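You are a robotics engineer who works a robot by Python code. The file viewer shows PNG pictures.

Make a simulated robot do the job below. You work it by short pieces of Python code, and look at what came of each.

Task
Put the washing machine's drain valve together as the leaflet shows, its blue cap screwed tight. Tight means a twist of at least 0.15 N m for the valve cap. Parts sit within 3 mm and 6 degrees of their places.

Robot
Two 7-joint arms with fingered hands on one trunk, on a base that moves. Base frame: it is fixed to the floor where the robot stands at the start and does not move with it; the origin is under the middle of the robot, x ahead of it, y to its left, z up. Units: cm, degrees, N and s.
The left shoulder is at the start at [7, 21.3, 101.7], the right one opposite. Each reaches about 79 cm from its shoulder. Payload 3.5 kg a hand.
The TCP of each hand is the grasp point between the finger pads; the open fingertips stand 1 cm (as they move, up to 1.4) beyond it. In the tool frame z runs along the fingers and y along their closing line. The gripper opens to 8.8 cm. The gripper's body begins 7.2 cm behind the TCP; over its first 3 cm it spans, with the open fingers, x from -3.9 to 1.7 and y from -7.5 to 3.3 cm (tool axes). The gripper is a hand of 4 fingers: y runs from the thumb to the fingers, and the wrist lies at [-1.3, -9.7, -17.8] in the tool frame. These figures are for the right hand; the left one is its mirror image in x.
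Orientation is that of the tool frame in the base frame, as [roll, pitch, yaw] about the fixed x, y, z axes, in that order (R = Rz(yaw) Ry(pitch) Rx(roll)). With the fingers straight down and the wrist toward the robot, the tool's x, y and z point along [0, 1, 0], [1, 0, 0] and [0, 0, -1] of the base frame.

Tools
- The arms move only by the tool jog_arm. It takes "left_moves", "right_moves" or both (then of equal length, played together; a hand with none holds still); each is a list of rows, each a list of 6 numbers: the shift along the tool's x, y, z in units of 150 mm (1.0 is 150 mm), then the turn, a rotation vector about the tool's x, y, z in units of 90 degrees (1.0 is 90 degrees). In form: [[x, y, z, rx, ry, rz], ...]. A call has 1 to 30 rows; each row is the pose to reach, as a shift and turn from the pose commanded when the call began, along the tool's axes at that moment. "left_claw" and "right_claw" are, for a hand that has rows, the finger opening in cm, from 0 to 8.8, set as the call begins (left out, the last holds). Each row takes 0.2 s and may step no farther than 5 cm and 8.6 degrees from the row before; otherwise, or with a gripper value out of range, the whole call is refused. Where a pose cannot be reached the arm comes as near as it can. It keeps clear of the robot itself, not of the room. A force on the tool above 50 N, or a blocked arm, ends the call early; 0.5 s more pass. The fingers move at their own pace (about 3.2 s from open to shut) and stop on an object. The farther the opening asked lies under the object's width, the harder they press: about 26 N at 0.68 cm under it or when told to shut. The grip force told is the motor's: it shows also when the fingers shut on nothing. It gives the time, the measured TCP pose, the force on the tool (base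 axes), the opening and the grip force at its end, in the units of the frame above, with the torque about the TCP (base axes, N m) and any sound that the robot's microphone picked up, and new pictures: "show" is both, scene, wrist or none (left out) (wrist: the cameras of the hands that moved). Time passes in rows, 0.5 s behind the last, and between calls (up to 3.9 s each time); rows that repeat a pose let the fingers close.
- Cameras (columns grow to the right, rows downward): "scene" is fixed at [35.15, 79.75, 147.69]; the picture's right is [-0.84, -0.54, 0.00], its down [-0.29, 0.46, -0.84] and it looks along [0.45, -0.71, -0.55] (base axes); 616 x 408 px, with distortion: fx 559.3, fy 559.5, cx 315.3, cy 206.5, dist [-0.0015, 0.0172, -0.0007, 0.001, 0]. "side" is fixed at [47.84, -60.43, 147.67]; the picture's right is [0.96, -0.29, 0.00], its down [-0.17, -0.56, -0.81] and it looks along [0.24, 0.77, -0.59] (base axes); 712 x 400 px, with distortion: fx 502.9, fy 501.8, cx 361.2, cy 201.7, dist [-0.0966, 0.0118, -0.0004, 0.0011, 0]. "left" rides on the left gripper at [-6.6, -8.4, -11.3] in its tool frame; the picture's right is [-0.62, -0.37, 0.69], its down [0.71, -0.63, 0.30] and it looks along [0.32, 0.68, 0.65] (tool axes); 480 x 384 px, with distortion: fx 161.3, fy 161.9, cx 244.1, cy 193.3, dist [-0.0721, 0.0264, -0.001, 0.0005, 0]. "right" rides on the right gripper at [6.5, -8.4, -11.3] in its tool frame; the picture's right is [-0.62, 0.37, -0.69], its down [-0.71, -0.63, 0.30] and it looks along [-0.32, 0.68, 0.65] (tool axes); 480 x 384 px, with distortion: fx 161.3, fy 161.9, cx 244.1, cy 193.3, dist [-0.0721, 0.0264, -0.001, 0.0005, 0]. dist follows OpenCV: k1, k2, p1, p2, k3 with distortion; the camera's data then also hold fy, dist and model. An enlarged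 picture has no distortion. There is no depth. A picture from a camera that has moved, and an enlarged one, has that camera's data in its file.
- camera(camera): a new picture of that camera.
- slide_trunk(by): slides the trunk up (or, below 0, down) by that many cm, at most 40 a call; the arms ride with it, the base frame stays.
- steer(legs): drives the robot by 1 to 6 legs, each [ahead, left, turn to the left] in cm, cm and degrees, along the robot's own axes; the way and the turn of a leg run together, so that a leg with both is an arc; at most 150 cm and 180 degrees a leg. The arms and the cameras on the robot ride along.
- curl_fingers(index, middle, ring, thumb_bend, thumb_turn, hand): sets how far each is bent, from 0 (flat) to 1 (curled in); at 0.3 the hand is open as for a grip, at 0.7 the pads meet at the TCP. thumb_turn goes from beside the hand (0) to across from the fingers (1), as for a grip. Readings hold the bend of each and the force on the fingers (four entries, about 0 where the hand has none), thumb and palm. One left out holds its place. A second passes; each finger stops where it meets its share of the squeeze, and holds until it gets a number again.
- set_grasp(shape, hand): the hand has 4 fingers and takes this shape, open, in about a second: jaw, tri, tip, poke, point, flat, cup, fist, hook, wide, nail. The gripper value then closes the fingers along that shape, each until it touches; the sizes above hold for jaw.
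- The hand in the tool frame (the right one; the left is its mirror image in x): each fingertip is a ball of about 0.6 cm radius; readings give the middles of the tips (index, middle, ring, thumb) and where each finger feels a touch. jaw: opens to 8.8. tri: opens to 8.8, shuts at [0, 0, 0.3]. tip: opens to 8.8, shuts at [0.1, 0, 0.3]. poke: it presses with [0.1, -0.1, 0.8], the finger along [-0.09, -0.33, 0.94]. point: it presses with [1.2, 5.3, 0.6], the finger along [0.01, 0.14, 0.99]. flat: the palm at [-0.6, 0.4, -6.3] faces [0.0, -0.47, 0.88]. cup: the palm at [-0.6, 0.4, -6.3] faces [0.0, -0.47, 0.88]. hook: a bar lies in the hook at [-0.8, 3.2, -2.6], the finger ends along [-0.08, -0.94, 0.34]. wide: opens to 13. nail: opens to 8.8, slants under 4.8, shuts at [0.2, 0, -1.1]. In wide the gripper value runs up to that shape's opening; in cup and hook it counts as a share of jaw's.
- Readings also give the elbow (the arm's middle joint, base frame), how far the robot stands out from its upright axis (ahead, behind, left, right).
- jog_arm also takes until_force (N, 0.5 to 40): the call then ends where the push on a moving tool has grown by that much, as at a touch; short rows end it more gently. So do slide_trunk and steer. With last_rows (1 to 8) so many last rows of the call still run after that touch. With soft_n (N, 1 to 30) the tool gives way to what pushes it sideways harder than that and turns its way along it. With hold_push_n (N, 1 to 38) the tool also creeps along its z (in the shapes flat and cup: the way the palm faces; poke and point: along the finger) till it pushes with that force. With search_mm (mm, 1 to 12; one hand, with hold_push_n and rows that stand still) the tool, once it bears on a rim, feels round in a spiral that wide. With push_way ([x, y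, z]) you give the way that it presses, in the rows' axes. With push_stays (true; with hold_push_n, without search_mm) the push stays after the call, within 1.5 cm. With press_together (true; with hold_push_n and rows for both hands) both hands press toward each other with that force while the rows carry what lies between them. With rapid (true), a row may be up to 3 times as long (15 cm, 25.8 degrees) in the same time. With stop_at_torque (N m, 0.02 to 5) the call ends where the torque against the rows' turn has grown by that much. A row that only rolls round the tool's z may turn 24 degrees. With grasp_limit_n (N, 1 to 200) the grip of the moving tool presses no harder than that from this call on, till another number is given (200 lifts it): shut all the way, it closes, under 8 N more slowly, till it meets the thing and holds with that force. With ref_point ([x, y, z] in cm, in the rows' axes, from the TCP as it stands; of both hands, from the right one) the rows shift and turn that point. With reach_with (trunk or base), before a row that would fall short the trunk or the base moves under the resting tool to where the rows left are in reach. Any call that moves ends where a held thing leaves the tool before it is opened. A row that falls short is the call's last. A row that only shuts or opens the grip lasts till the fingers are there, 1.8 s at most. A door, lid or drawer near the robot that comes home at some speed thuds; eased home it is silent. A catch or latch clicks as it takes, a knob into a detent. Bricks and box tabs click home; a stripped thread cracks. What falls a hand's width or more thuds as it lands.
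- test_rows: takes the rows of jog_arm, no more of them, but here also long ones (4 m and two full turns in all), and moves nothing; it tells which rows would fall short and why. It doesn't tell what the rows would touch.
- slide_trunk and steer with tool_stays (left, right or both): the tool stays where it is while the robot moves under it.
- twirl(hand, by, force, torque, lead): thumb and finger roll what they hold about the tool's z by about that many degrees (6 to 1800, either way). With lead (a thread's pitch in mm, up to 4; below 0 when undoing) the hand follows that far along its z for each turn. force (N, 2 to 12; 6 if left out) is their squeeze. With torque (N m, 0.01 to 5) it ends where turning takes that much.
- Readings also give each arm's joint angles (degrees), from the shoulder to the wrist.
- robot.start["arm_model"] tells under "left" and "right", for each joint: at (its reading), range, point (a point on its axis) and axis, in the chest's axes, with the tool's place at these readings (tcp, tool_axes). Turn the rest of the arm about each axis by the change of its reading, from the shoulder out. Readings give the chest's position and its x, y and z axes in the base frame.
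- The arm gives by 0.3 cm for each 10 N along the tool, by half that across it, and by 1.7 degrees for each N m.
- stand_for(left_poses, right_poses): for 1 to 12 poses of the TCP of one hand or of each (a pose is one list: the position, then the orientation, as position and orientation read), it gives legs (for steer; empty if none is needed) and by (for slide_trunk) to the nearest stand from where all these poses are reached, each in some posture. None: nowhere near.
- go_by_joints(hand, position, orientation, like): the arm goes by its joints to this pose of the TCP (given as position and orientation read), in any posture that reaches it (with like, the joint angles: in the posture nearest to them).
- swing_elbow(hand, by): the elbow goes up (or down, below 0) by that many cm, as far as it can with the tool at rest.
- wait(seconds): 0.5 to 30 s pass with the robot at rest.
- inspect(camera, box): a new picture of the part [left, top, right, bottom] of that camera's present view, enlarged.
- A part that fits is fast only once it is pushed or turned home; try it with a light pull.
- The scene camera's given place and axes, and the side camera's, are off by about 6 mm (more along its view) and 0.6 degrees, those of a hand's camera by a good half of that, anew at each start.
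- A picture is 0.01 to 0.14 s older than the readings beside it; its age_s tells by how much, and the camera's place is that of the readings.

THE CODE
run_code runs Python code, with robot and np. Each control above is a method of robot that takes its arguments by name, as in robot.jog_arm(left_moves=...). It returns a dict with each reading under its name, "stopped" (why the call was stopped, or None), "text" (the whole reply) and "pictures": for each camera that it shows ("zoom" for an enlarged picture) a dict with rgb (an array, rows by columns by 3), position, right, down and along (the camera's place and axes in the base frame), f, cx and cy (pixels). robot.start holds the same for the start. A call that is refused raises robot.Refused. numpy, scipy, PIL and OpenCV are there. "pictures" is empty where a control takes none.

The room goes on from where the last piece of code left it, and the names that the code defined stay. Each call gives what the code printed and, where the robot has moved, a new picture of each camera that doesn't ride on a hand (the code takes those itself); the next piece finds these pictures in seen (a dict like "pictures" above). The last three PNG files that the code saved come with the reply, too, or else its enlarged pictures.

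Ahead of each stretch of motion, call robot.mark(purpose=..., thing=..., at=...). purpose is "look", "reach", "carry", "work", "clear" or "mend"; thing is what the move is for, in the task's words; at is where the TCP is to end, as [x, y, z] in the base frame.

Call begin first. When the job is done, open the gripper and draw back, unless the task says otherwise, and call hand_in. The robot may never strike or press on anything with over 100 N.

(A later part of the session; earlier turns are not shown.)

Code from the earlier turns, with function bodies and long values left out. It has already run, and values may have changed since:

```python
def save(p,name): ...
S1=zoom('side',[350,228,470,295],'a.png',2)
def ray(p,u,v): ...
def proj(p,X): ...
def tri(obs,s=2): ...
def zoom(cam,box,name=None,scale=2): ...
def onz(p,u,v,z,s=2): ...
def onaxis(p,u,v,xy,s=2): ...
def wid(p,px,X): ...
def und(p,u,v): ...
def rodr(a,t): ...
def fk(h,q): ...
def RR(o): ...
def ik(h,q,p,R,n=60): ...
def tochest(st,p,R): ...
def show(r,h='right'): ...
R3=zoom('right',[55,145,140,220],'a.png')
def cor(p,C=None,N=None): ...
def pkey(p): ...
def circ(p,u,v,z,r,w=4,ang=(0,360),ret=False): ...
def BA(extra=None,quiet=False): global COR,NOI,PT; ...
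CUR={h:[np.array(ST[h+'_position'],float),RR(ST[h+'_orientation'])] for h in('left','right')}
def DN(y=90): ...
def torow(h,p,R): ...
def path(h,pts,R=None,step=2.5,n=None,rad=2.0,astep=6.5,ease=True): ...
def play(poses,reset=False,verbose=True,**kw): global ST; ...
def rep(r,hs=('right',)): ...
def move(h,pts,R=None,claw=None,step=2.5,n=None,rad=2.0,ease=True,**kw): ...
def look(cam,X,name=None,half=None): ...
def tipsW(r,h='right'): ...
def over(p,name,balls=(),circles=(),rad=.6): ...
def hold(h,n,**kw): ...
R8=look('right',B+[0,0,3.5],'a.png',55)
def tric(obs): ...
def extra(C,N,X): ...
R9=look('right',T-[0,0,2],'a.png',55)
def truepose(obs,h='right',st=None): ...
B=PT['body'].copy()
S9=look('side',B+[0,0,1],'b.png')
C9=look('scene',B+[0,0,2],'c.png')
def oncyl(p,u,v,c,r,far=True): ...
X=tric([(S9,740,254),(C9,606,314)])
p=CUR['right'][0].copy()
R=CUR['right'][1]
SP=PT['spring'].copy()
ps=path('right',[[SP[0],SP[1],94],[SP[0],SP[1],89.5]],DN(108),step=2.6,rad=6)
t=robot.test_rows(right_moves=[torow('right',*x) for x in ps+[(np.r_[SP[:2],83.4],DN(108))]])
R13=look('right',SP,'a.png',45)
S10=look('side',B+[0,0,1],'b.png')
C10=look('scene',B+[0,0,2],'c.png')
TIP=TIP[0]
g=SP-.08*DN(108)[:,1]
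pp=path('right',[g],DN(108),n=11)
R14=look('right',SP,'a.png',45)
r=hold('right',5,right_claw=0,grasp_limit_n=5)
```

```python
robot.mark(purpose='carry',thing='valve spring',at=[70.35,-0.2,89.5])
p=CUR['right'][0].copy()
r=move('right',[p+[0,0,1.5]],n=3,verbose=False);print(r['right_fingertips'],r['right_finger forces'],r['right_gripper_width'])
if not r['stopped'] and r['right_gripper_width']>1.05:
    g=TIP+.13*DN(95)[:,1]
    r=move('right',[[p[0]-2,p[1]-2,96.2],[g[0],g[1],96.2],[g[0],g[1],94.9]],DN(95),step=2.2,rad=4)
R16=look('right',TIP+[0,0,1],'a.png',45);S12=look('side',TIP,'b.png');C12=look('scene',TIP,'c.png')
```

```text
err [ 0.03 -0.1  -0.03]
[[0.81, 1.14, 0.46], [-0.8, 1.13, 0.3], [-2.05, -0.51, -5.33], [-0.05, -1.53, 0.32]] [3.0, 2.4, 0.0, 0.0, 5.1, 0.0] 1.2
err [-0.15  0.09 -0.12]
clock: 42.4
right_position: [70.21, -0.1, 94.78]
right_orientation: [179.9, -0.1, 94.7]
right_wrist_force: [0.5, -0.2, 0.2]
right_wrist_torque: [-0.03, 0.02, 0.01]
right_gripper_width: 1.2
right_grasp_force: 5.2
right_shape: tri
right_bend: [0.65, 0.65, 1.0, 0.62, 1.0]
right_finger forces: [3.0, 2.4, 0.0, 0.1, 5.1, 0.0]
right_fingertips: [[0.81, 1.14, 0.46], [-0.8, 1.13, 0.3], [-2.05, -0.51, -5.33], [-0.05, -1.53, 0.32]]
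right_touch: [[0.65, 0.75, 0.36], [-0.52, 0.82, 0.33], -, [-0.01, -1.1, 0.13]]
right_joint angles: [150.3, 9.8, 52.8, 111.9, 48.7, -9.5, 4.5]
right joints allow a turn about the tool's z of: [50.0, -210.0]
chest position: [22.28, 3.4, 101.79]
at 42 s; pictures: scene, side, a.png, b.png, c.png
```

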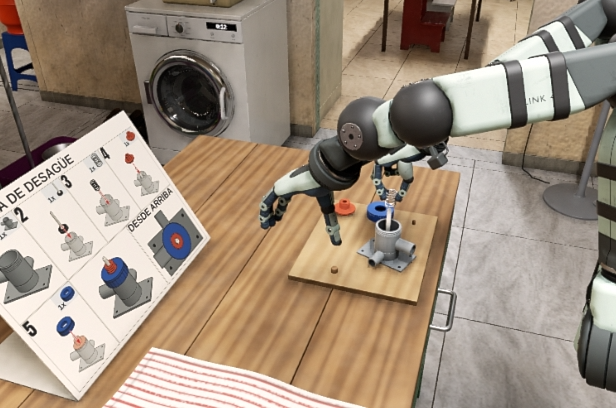

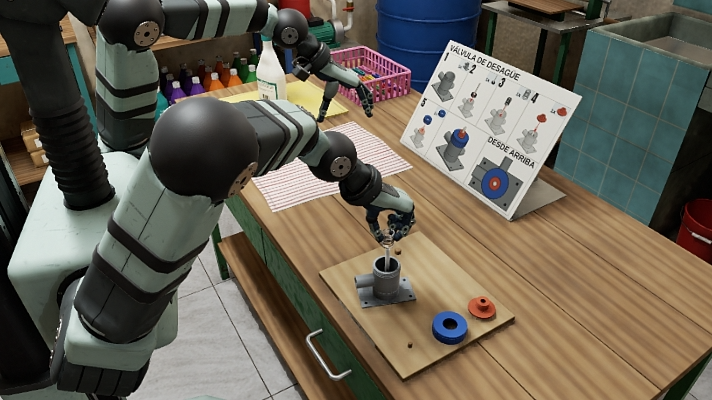

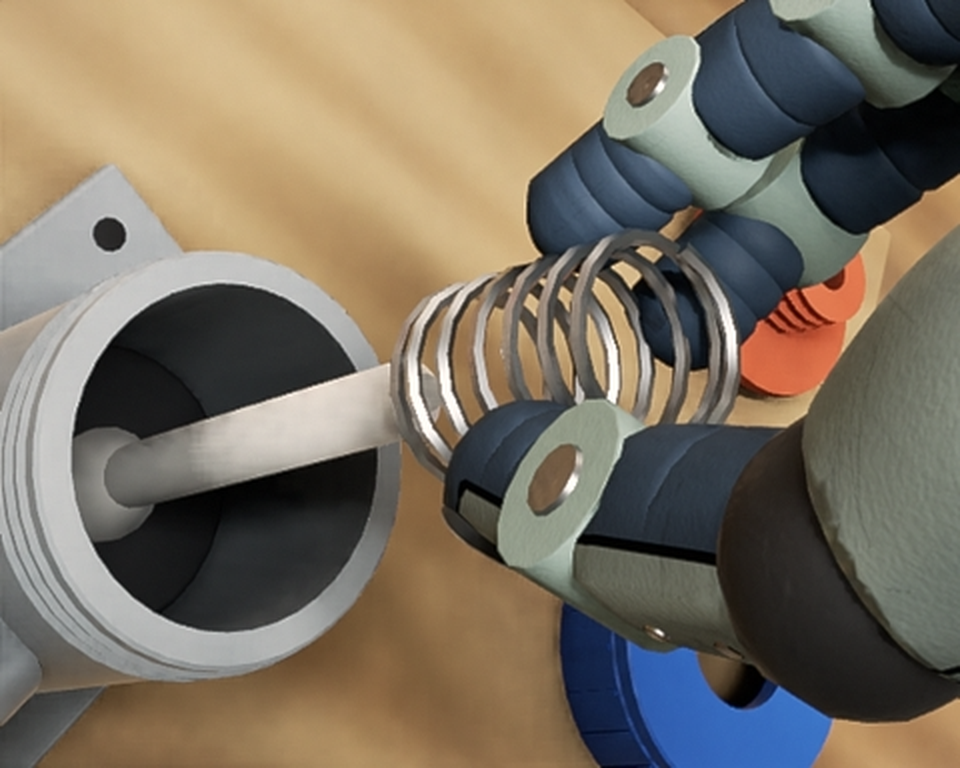

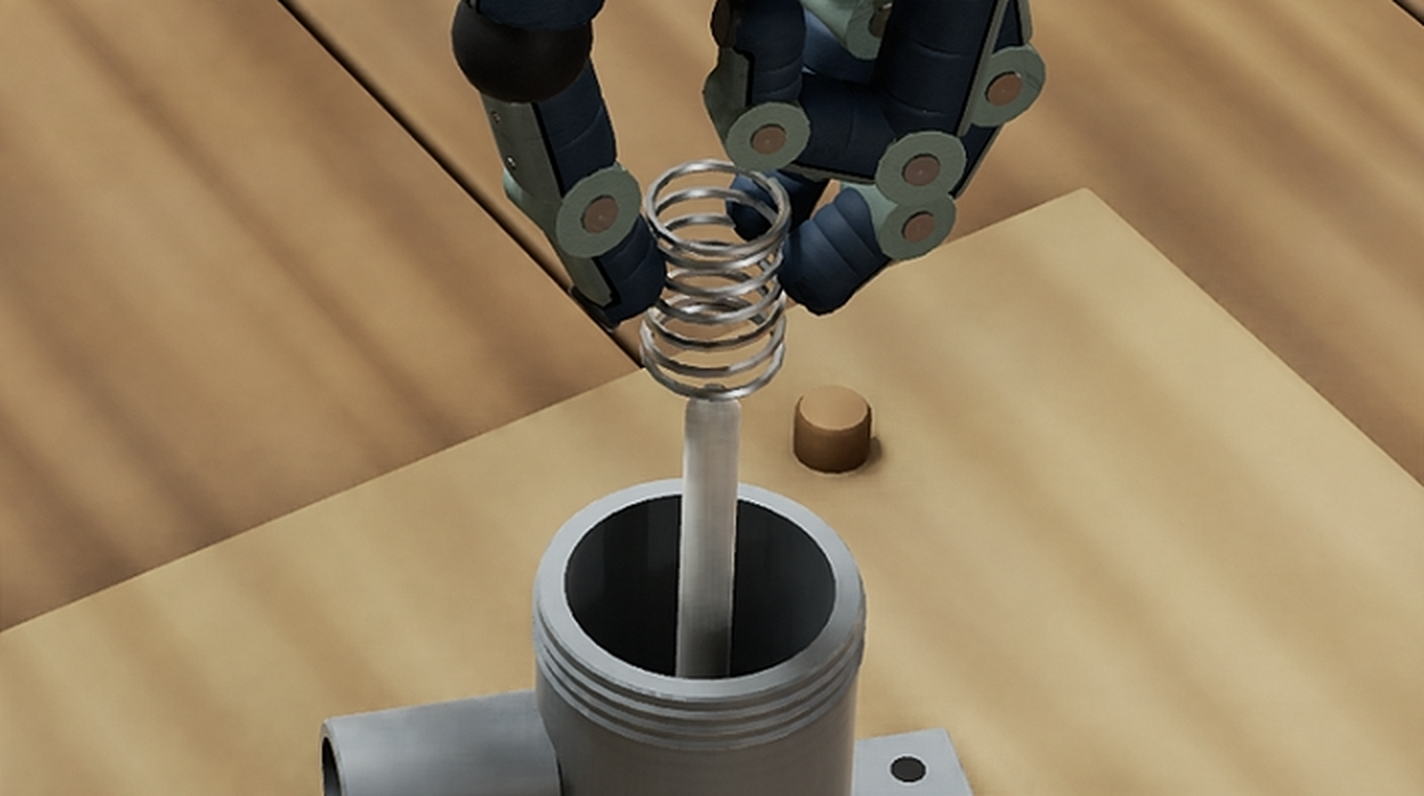

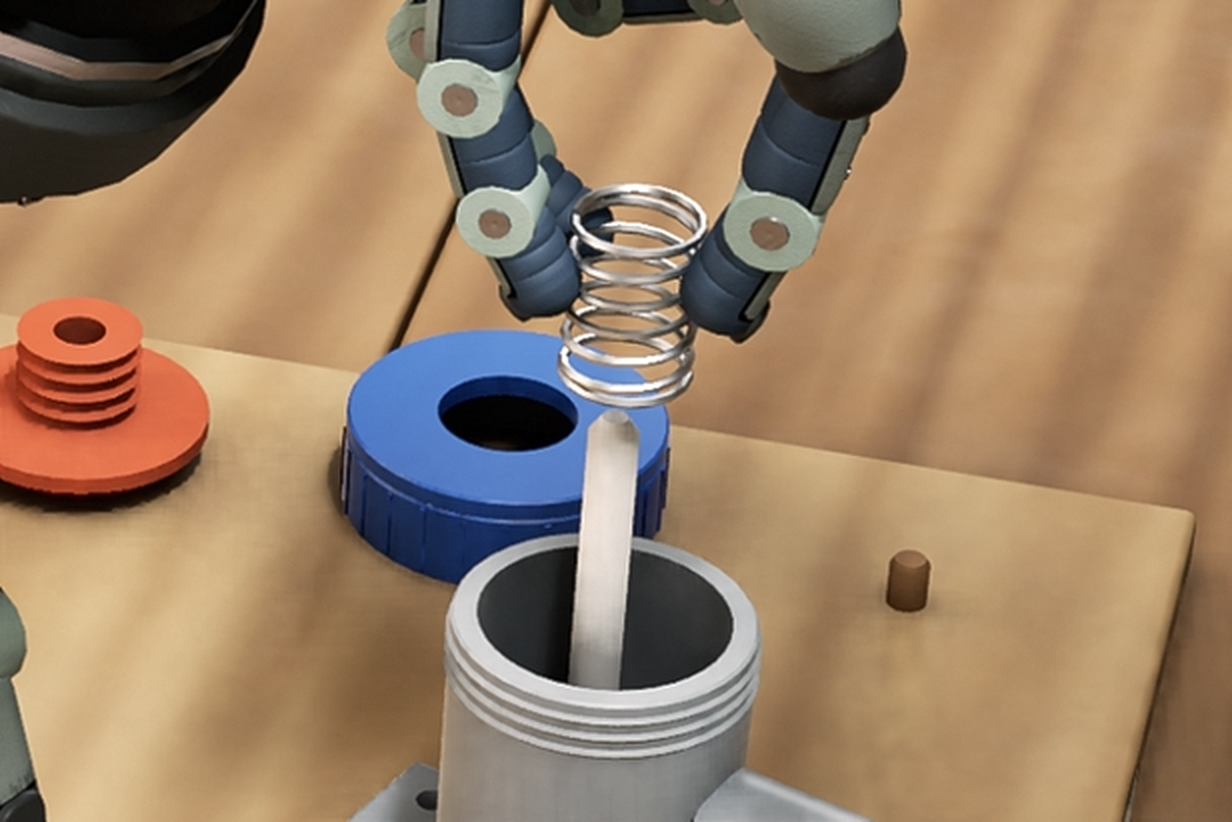

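```python
Xb=tric([(S12,712,353),(C12,625,371)]);Xt=tric([(S12,718,207),(C12,640,220)]);print(Xb,Xt,TIP)
d=np.clip(TIP[:2]-Xb[0][:2],-.25,.25)*.7
p=CUR['right'][0].copy();q=p+[d[0],d[1],0]
r=move('right',[q-[0,0,.5],[q[0],q[1],89.5]],n=12,until_force=3)
R16=look('right',B+[0,0,0],'a.png',45);S12=look('side',B,'b.png');C12=look('scene',B,'c.png')
```

```text
(array([70.15, -0.24, 92.64]), [0.01, 0.01]) (array([70.14, -0.27, 95.33]), [0.03, 0.03]) [70.23 -0.2  91.84]
err [ 0.02 -0.12 -0.06]
clock: 45.2
right_position: [70.39, -0.25, 89.44]
right_orientation: [180.0, -0.1, 94.7]
right_wrist_force: [1.5, 0.0, -0.4]
right_wrist_torque: [0.04, 0.0, 0.01]
right_gripper_width: 1.22
right_grasp_force: 4.7
right_shape: tri
right_bend: [0.65, 0.65, 1.0, 0.62, 1.0]
right_finger forces: [3.6, 1.8, 0.0, 0.1, 5.1, 0.1]
right_fingertips: [[0.77, 0.97, 0.4], [-0.83, 1.16, 0.3], [-2.1, -0.51, -5.4], [0.02, -1.54, 0.27]]
right_touch: [[0.71, 0.7, 0.43], [-0.51, 0.75, 0.4], -, [0.02, -1.12, 0.16]]
right_joint angles: [143.8, 8.4, 51.1, 115.0, 47.6, -0.4, 7.2]
right joints allow a turn about the tool's z of: [50.0, -220.0]
chest position: [22.27, 3.39, 101.85]
at 45 s; pictures: scene, side, a.png, b.png, c.png
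```

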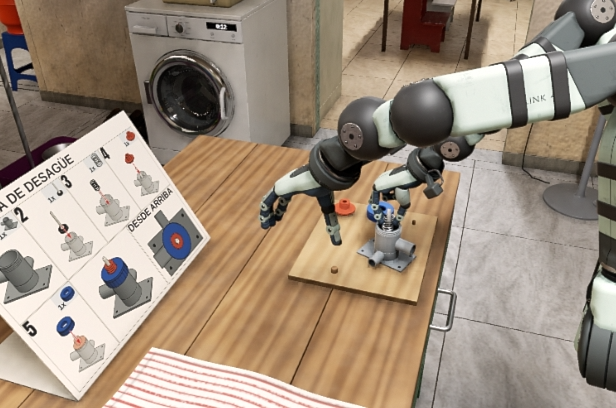

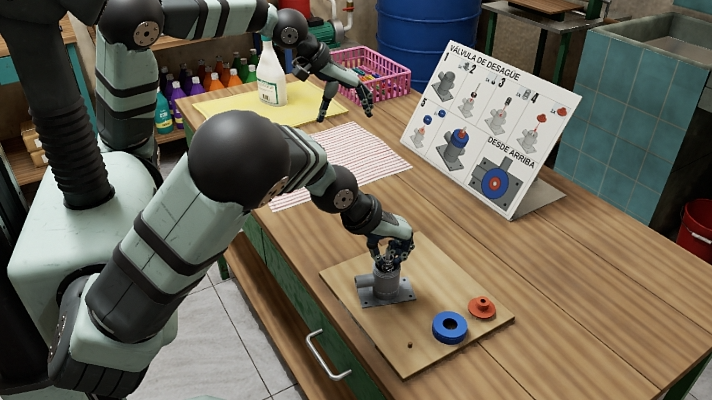

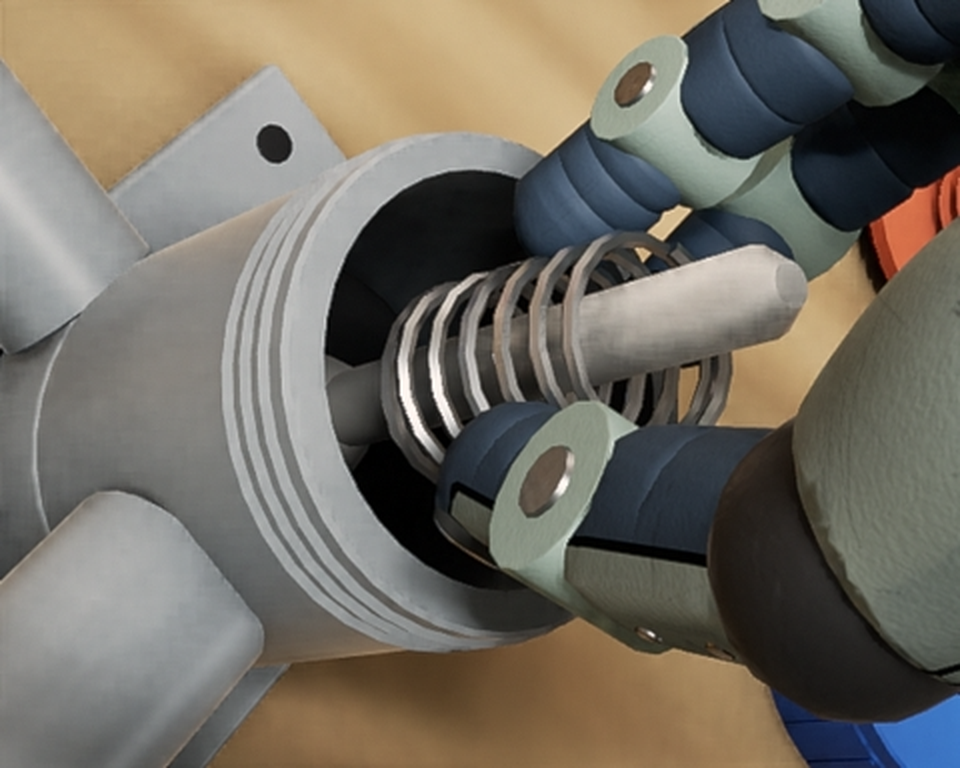

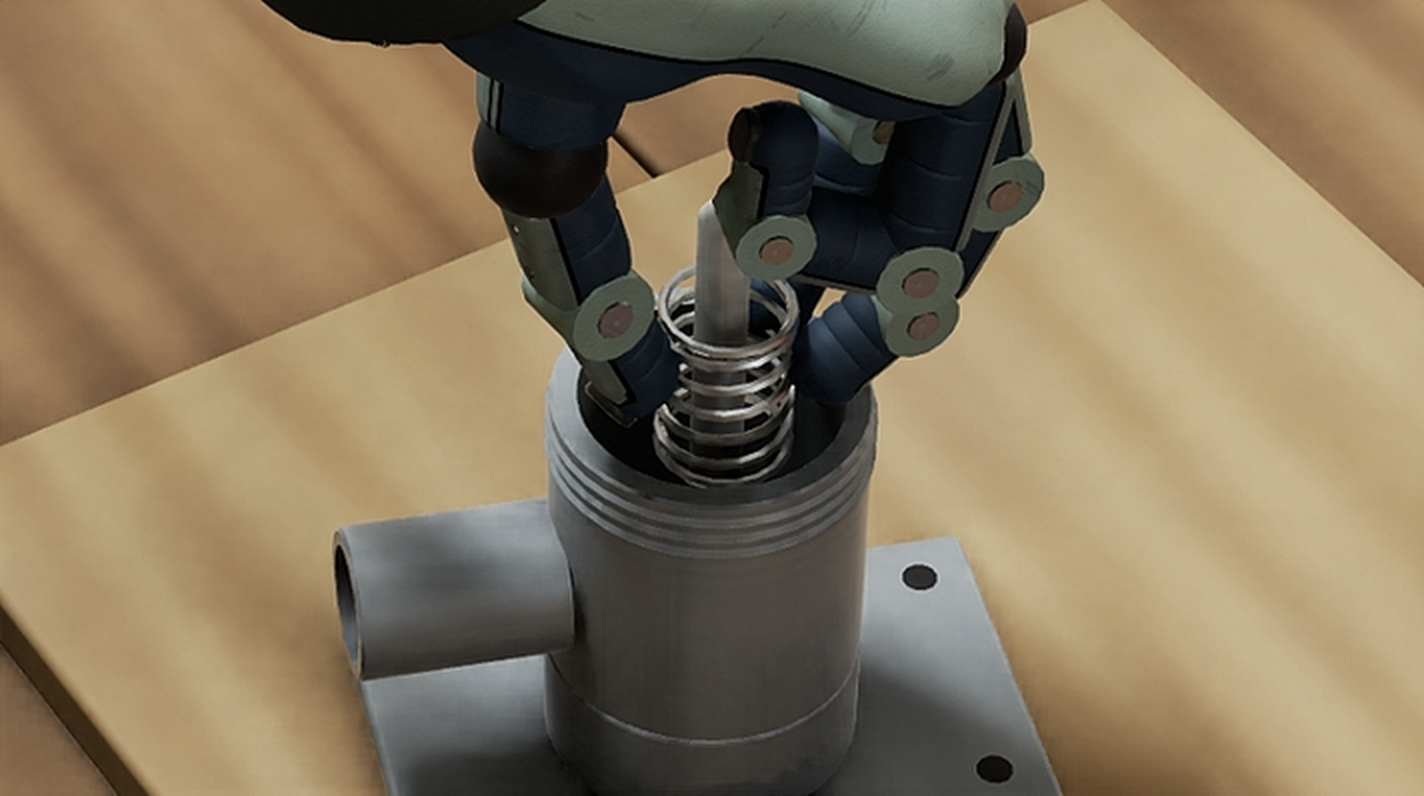

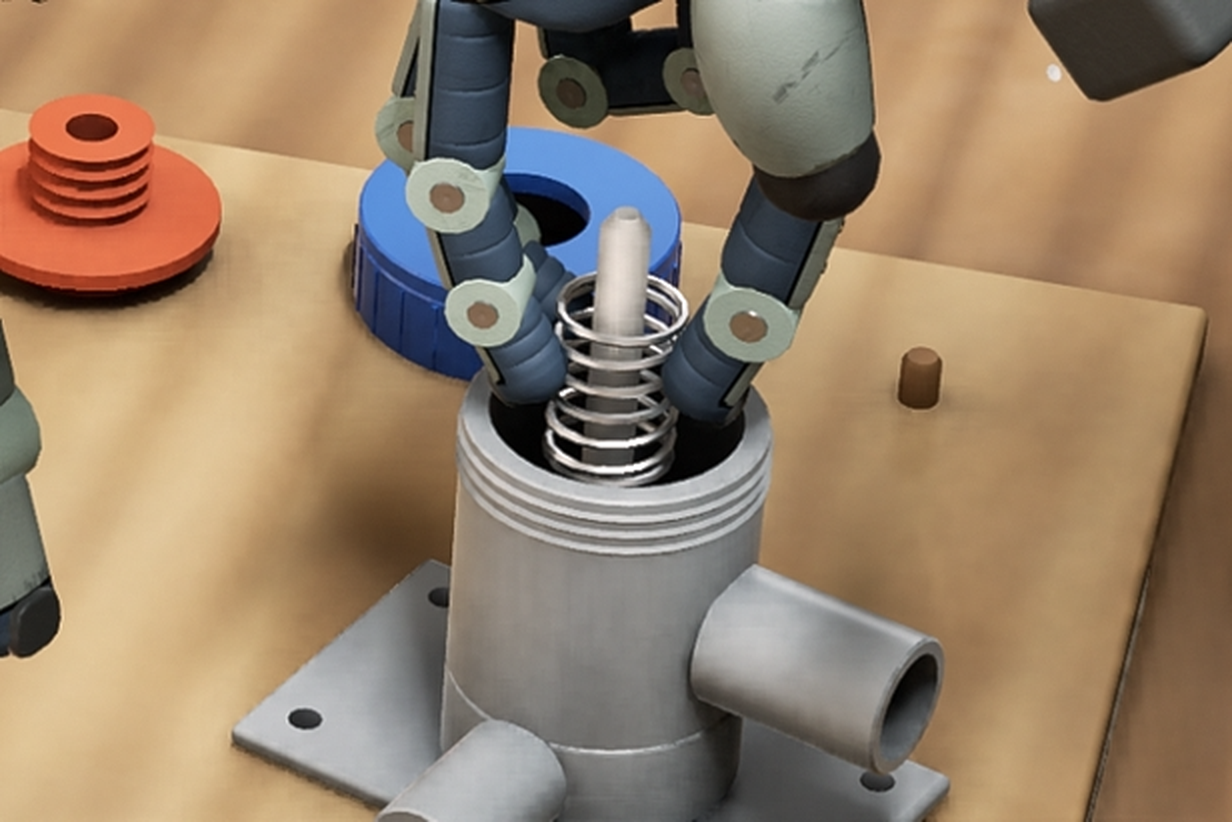

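```python
robot.mark(purpose='clear',thing='valve spring',at=[70.35,-0.2,94.5])
p=CUR['right'][0].copy();R=CUR['right'][1]
ps=[(p+[0,0,z],R) for z in(.03,.06,.1,.25,.7,1.5,2.6,3.8,5.0)]
r=play({'right':ps},right_claw=3.5)
R17=look('right',B+[0,0,-1],'a.png',40);S13=look('side',B,'b.png');C13=look('scene',B,'c.png')
```

```text
err [-0.01  0.25  0.01]
clock: 49.2
right_position: [70.37, 0.08, 94.49]
right_orientation: [179.9, -0.1, 94.8]
right_wrist_force: [-1.0, 0.1, -0.5]
right_wrist_torque: [0.01, 0.0, 0.03]
right_gripper_width: 3.35
right_grasp_force: 0.1
right_shape: tri
right_bend: [0.53, 0.54, 0.95, 0.55, 1.0]
right_finger forces: [0.0, 0.1, 0.0, 0.0, 0.1, 0.0]
right_fingertips: [[0.72, 2.4, 0.42], [-0.73, 2.39, 0.46], [-2.12, -0.65, -4.71], [-0.03, -2.46, 0.4]]
right_joint angles: [149.6, 9.7, 53.1, 112.0, 49.0, -8.8, 4.6]
right joints allow a turn about the tool's z of: [50.0, -210.0]
chest position: [22.25, 3.38, 101.85]
at 49 s; pictures: scene, side, a.png, b.png, c.png
```

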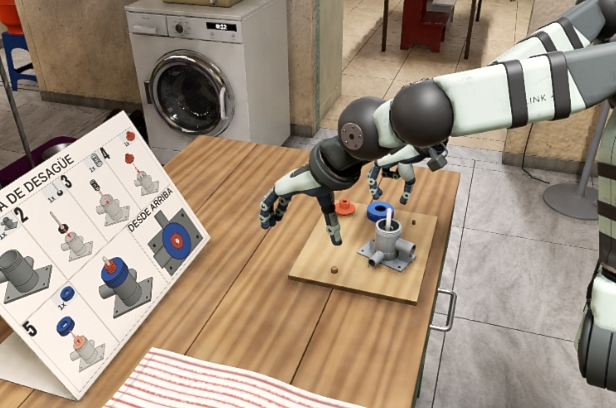

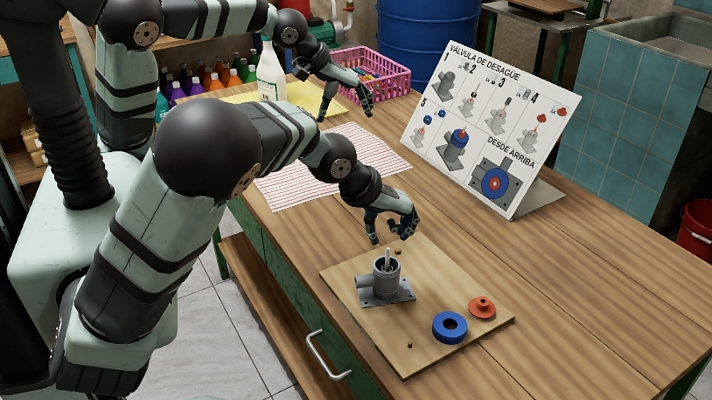

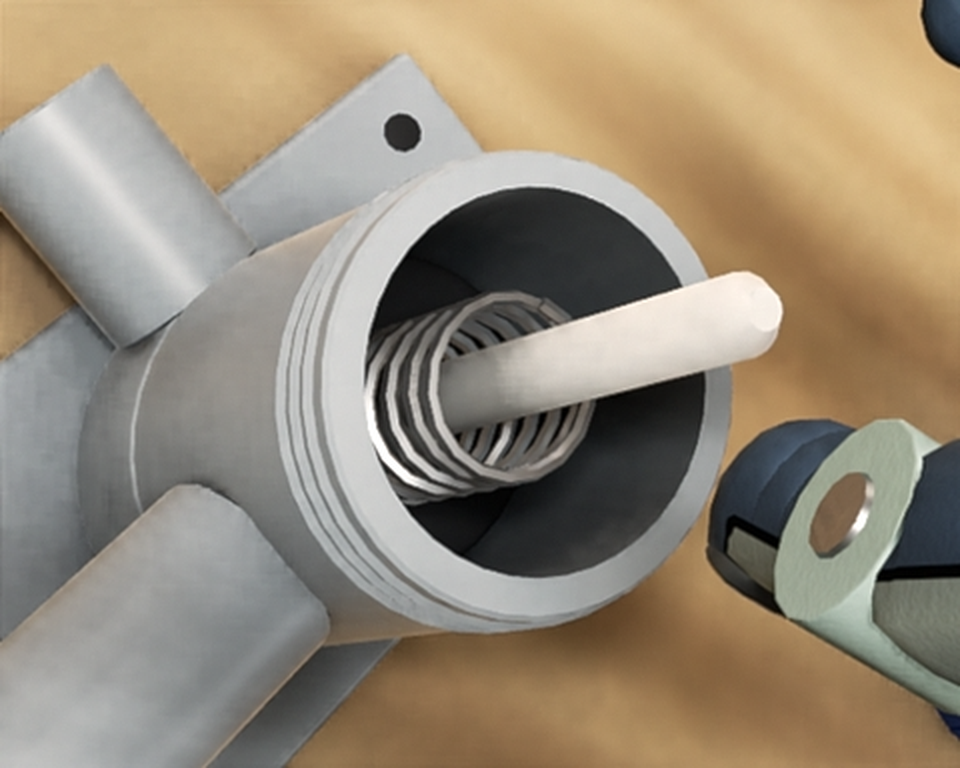

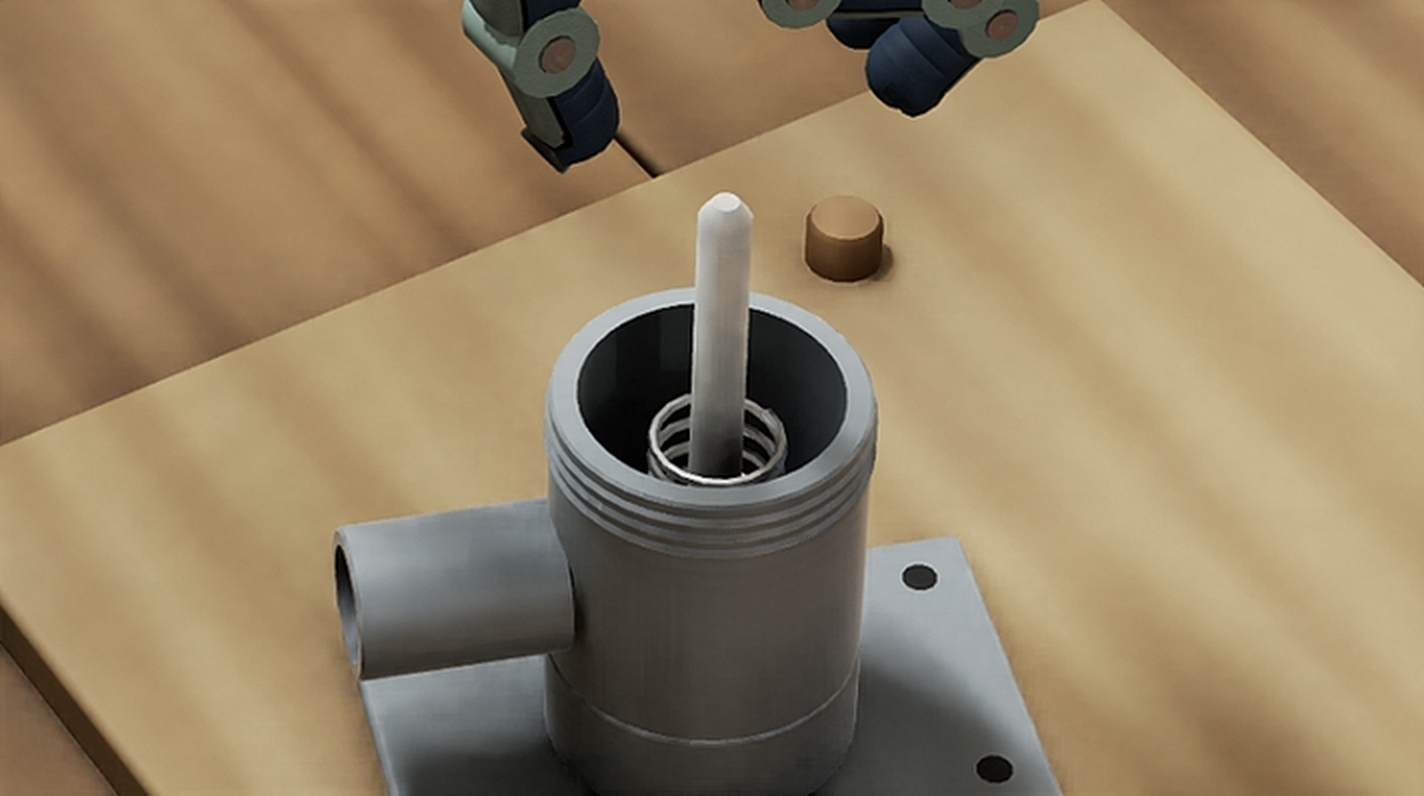

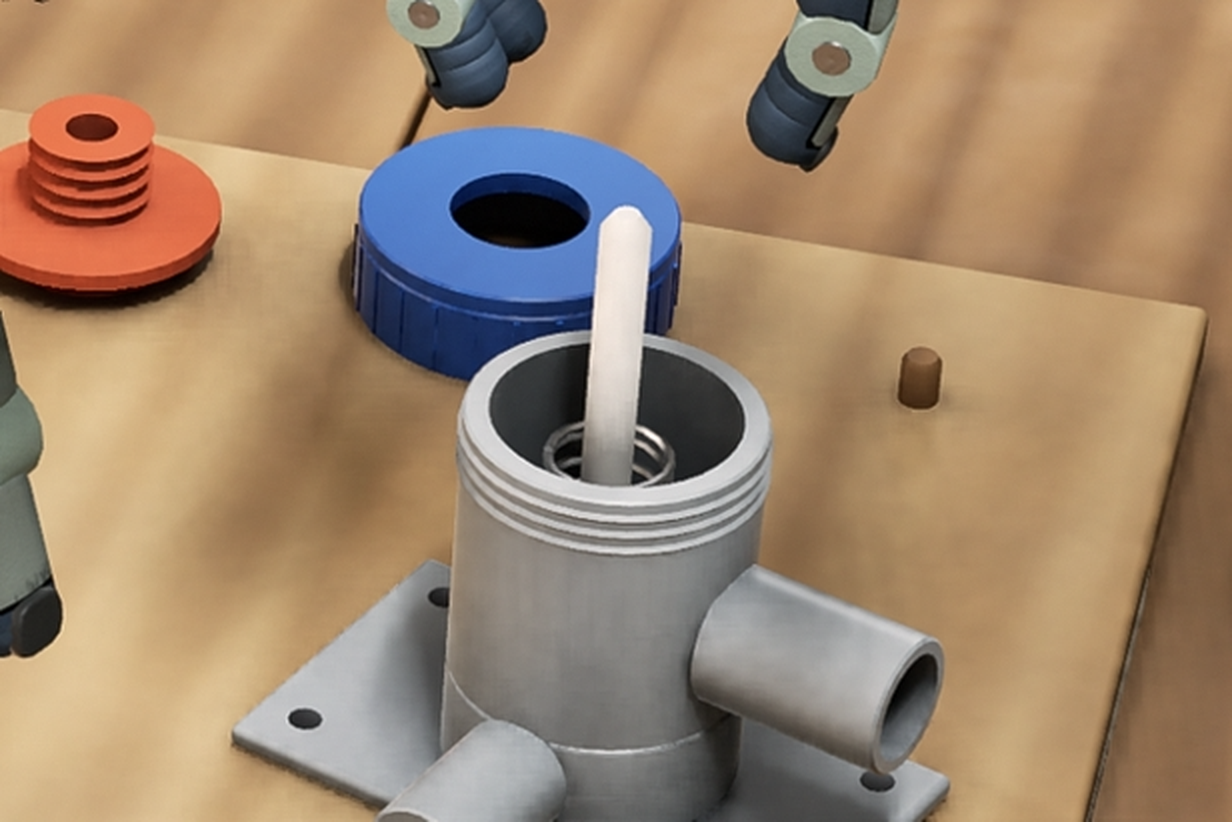

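```python
print('spring top',tric([(S13,718,438),(C13,609,453)]),'expected z',91.84-7.28+2.86,'tip',tric([(S13,726,203),(C13,626,212)]))
RD=PT['red'].copy()
robot.mark(purpose='reach',thing='red bellows of the valve',at=[round(RD[0],1),round(RD[1],1),83.3])
g=RD+.15*DN(95)[:,1];g[2]=83.3
ps=path('right',[[g[0]-1,g[1]+.5,93],[g[0],g[1],87],g],DN(95),step=2.2,rad=5)
print(robot.test_rows(right_moves=[torow('right',*x) for x in ps])['text'])
r=play({'right':ps})
R18=look('right',RD,'a.png',45);S14=look('side',RD,'b.png');C14=look('scene',RD,'c.png')
print(proj(cor(R18),RD)*2+.5)
```

```text
spring top (array([70.21, -0.25, 87.31]), [0.01, 0.01]) expected z 87.42 tip (array([70.24, -0.18, 91.83]), [0.0, 0.0])
every row is in reach
right fingertips at the last pose, as now bent (base frame): [[87.1, -8.4, 83.0], [87.2, -9.9, 83.0], [84.3, -11.5, 88.1], [82.3, -9.6, 83.1]]
err [-0.11 -0.14  0.17]
clock: 53.2
right_position: [84.69, -9.41, 83.47]
right_orientation: [179.9, -0.1, 94.8]
right_wrist_force: [0.4, 0.7, 0.6]
right_wrist_torque: [-0.02, 0.01, -0.02]
right_gripper_width: 3.35
right_grasp_force: 0.1
right_shape: tri
right_bend: [0.53, 0.54, 0.95, 0.55, 1.0]
right_finger forces: [0.0, 0.0, 0.0, 0.1, 0.1, 0.0]
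right_fingertips: [[0.72, 2.4, 0.42], [-0.73, 2.39, 0.46], [-2.12, -0.65, -4.71], [-0.03, -2.46, 0.4]]
right_joint angles: [125.6, 13.7, 37.0, 85.6, 33.7, -2.8, -20.2]
right joints allow a turn about the tool's z of: [70.0, -90.0]
chest position: [22.41, 3.37, 101.71]
[481.11262935 373.76472957]
at 53 s; pictures: scene, side, a.png, b.png, c.png
```

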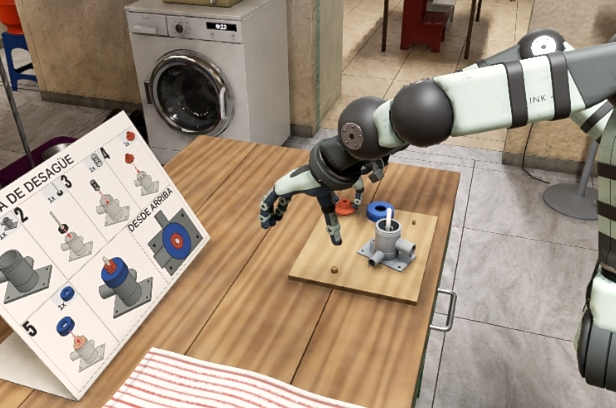

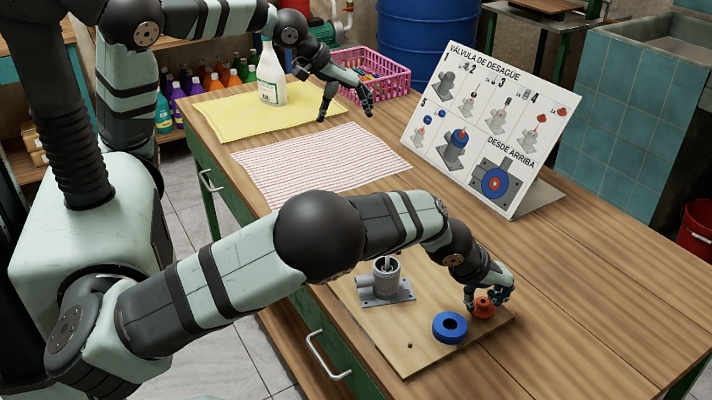

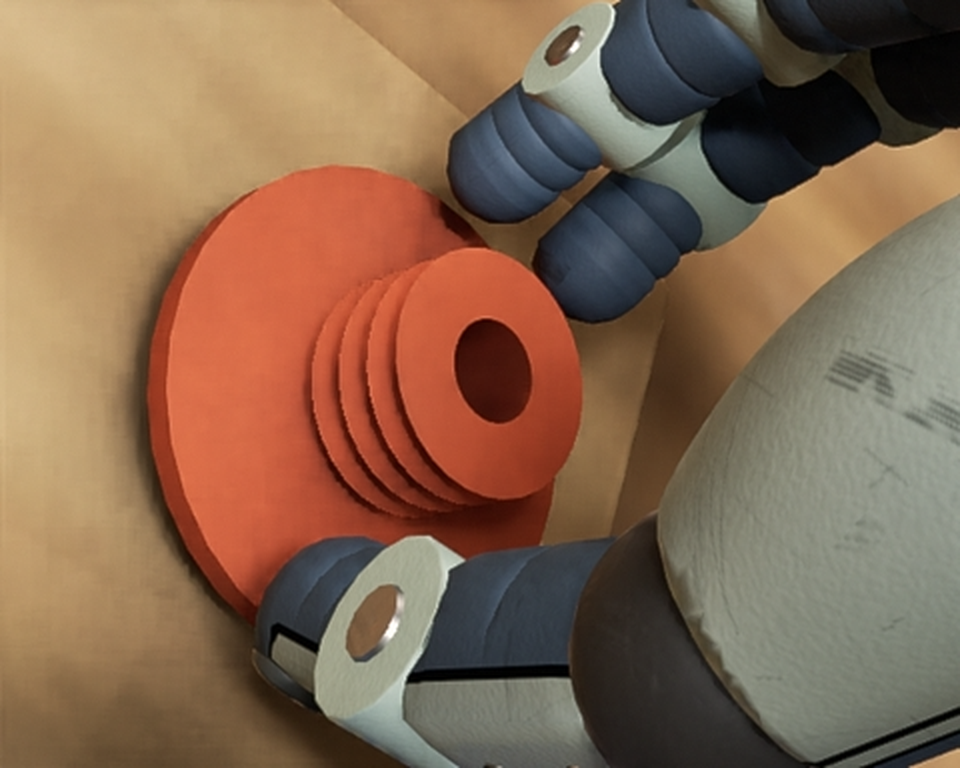

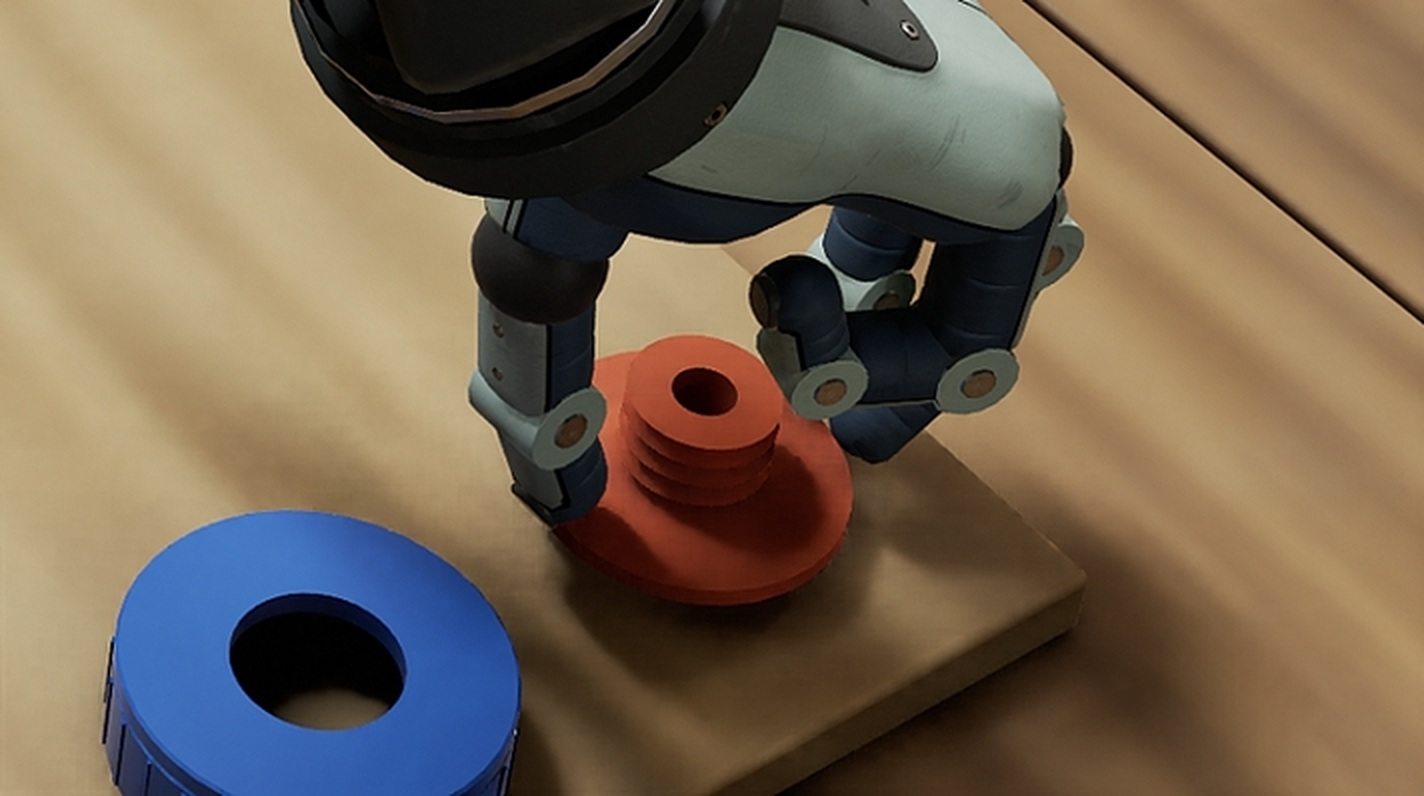

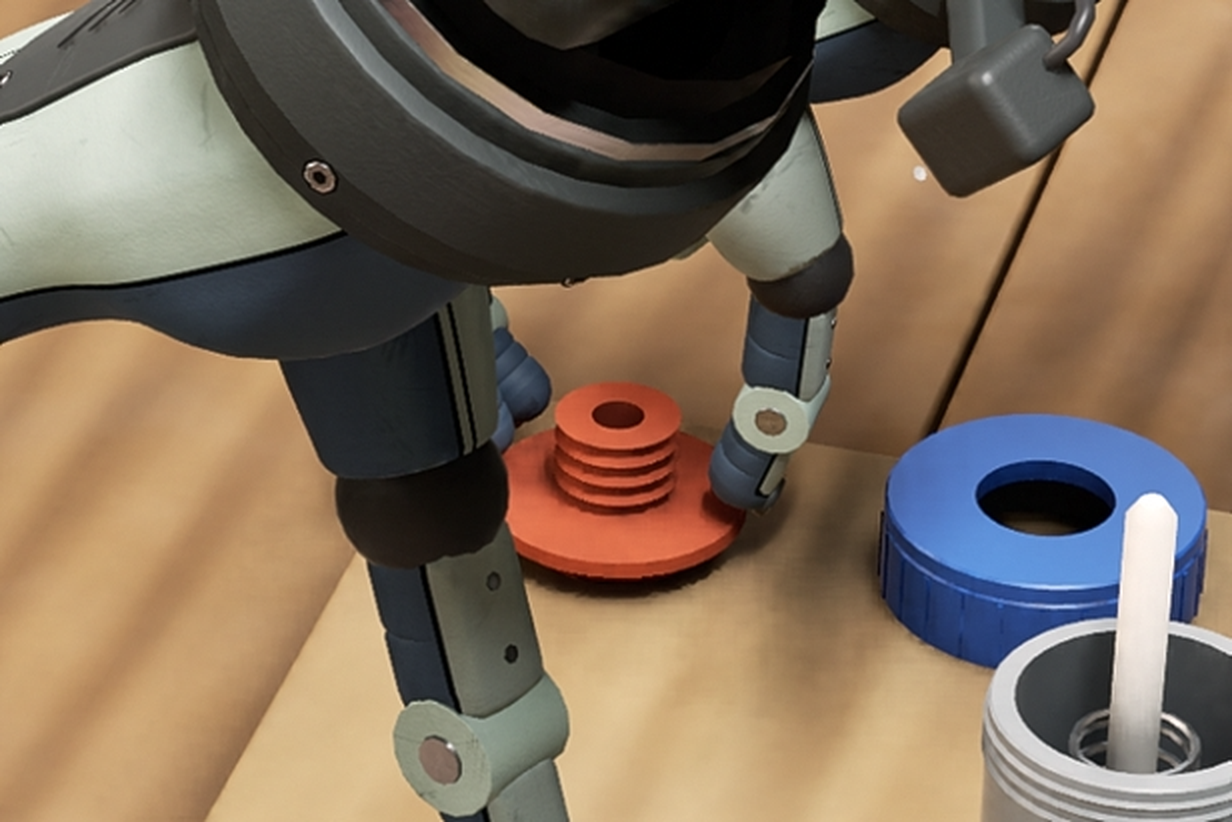

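```python
p=CUR['right'][0]+[.1,.06,-.1];R=CUR['right'][1]
r=play({'right':[(p,R)]*5},right_claw=0,grasp_limit_n=7)
w0=r['right_gripper_width']
R19=look('right',RD,'a.png',45);S15=look('side',RD,'b.png')
ff=r['right_finger forces']
if 1.1<w0<2.2 and min(ff[0],ff[1])>1.2:
    robot.mark(purpose='carry',thing='red bellows of the valve',at=[70.35,-0.2,89.9])
    p=CUR['right'][0].copy();g=TIP+.13*DN(95)[:,1]
    r=move('right',[p+[0,0,4],[p[0]-3,p[1]+2,96],[g[0],g[1],96],[g[0],g[1],94.7]],DN(95),step=2.2,rad=4)
    R19=look('right',TIP+[0,0,1],'a.png',50);S15=look('side',TIP,'b.png');C15=look('scene',TIP,'c.png')
```

```text
err [-0.09 -0.22 -0.01]
clock: 54.7
right_position: [84.78, -9.47, 83.24]
right_orientation: [179.9, -0.1, 94.8]
right_wrist_force: [-0.3, -0.9, 0.2]
right_mean force: [0.26, -0.15, 0.19]
right_wrist_torque: [0.0, -0.02, -0.04]
right_gripper_width: 1.2
right_grasp_force: 6.2
right_shape: tri
right_bend: [0.64, 0.66, 0.97, 0.61, 1.0]
right_finger forces: [4.3, 2.4, 0.1, 0.0, 6.6, 0.2]
right_fingertips: [[0.72, 1.12, 0.44], [-0.74, 1.06, 0.33], [-2.12, -0.61, -4.78], [-0.14, -1.65, 0.27]]
right_touch: [[0.65, 0.72, 0.42], [-0.58, 0.61, 0.29], -, [0.01, -1.3, 0.25]]
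right_joint angles: [125.4, 13.6, 36.9, 85.3, 33.6, -2.9, -20.3]
right joints allow a turn about the tool's z of: [70.0, -90.0]
chest position: [22.41, 3.37, 101.71]
err [0.   0.01 0.05]
clock: 58.3
right_position: [70.36, -0.18, 94.75]
right_orientation: [179.9, 0.0, 95.2]
right_wrist_force: [-0.2, -0.9, -0.3]
right_wrist_torque: [0.0, 0.0, 0.01]
right_gripper_width: 1.05
right_grasp_force: 6.7
right_shape: tri
right_bend: [0.65, 0.67, 1.0, 0.63, 1.0]
right_finger forces: [5.3, 2.7, 0.1, 0.0, 8.0, 0.0]
right_fingertips: [[0.8, 0.99, 0.38], [-0.71, 0.85, 0.28], [-2.13, -0.37, -5.51], [0.0, -1.7, 0.32]]
right_touch: [[0.64, 0.71, 0.47], [-0.48, 0.58, 0.43], -, [0.05, -1.3, 0.29]]
right_joint angles: [149.9, 10.1, 53.2, 111.8, 48.9, -9.2, 3.8]
right joints allow a turn about the tool's z of: [50.0, -210.0]
chest position: [22.37, 3.4, 101.73]
at 58 s; pictures: scene, side, a.png, b.png, c.png
```

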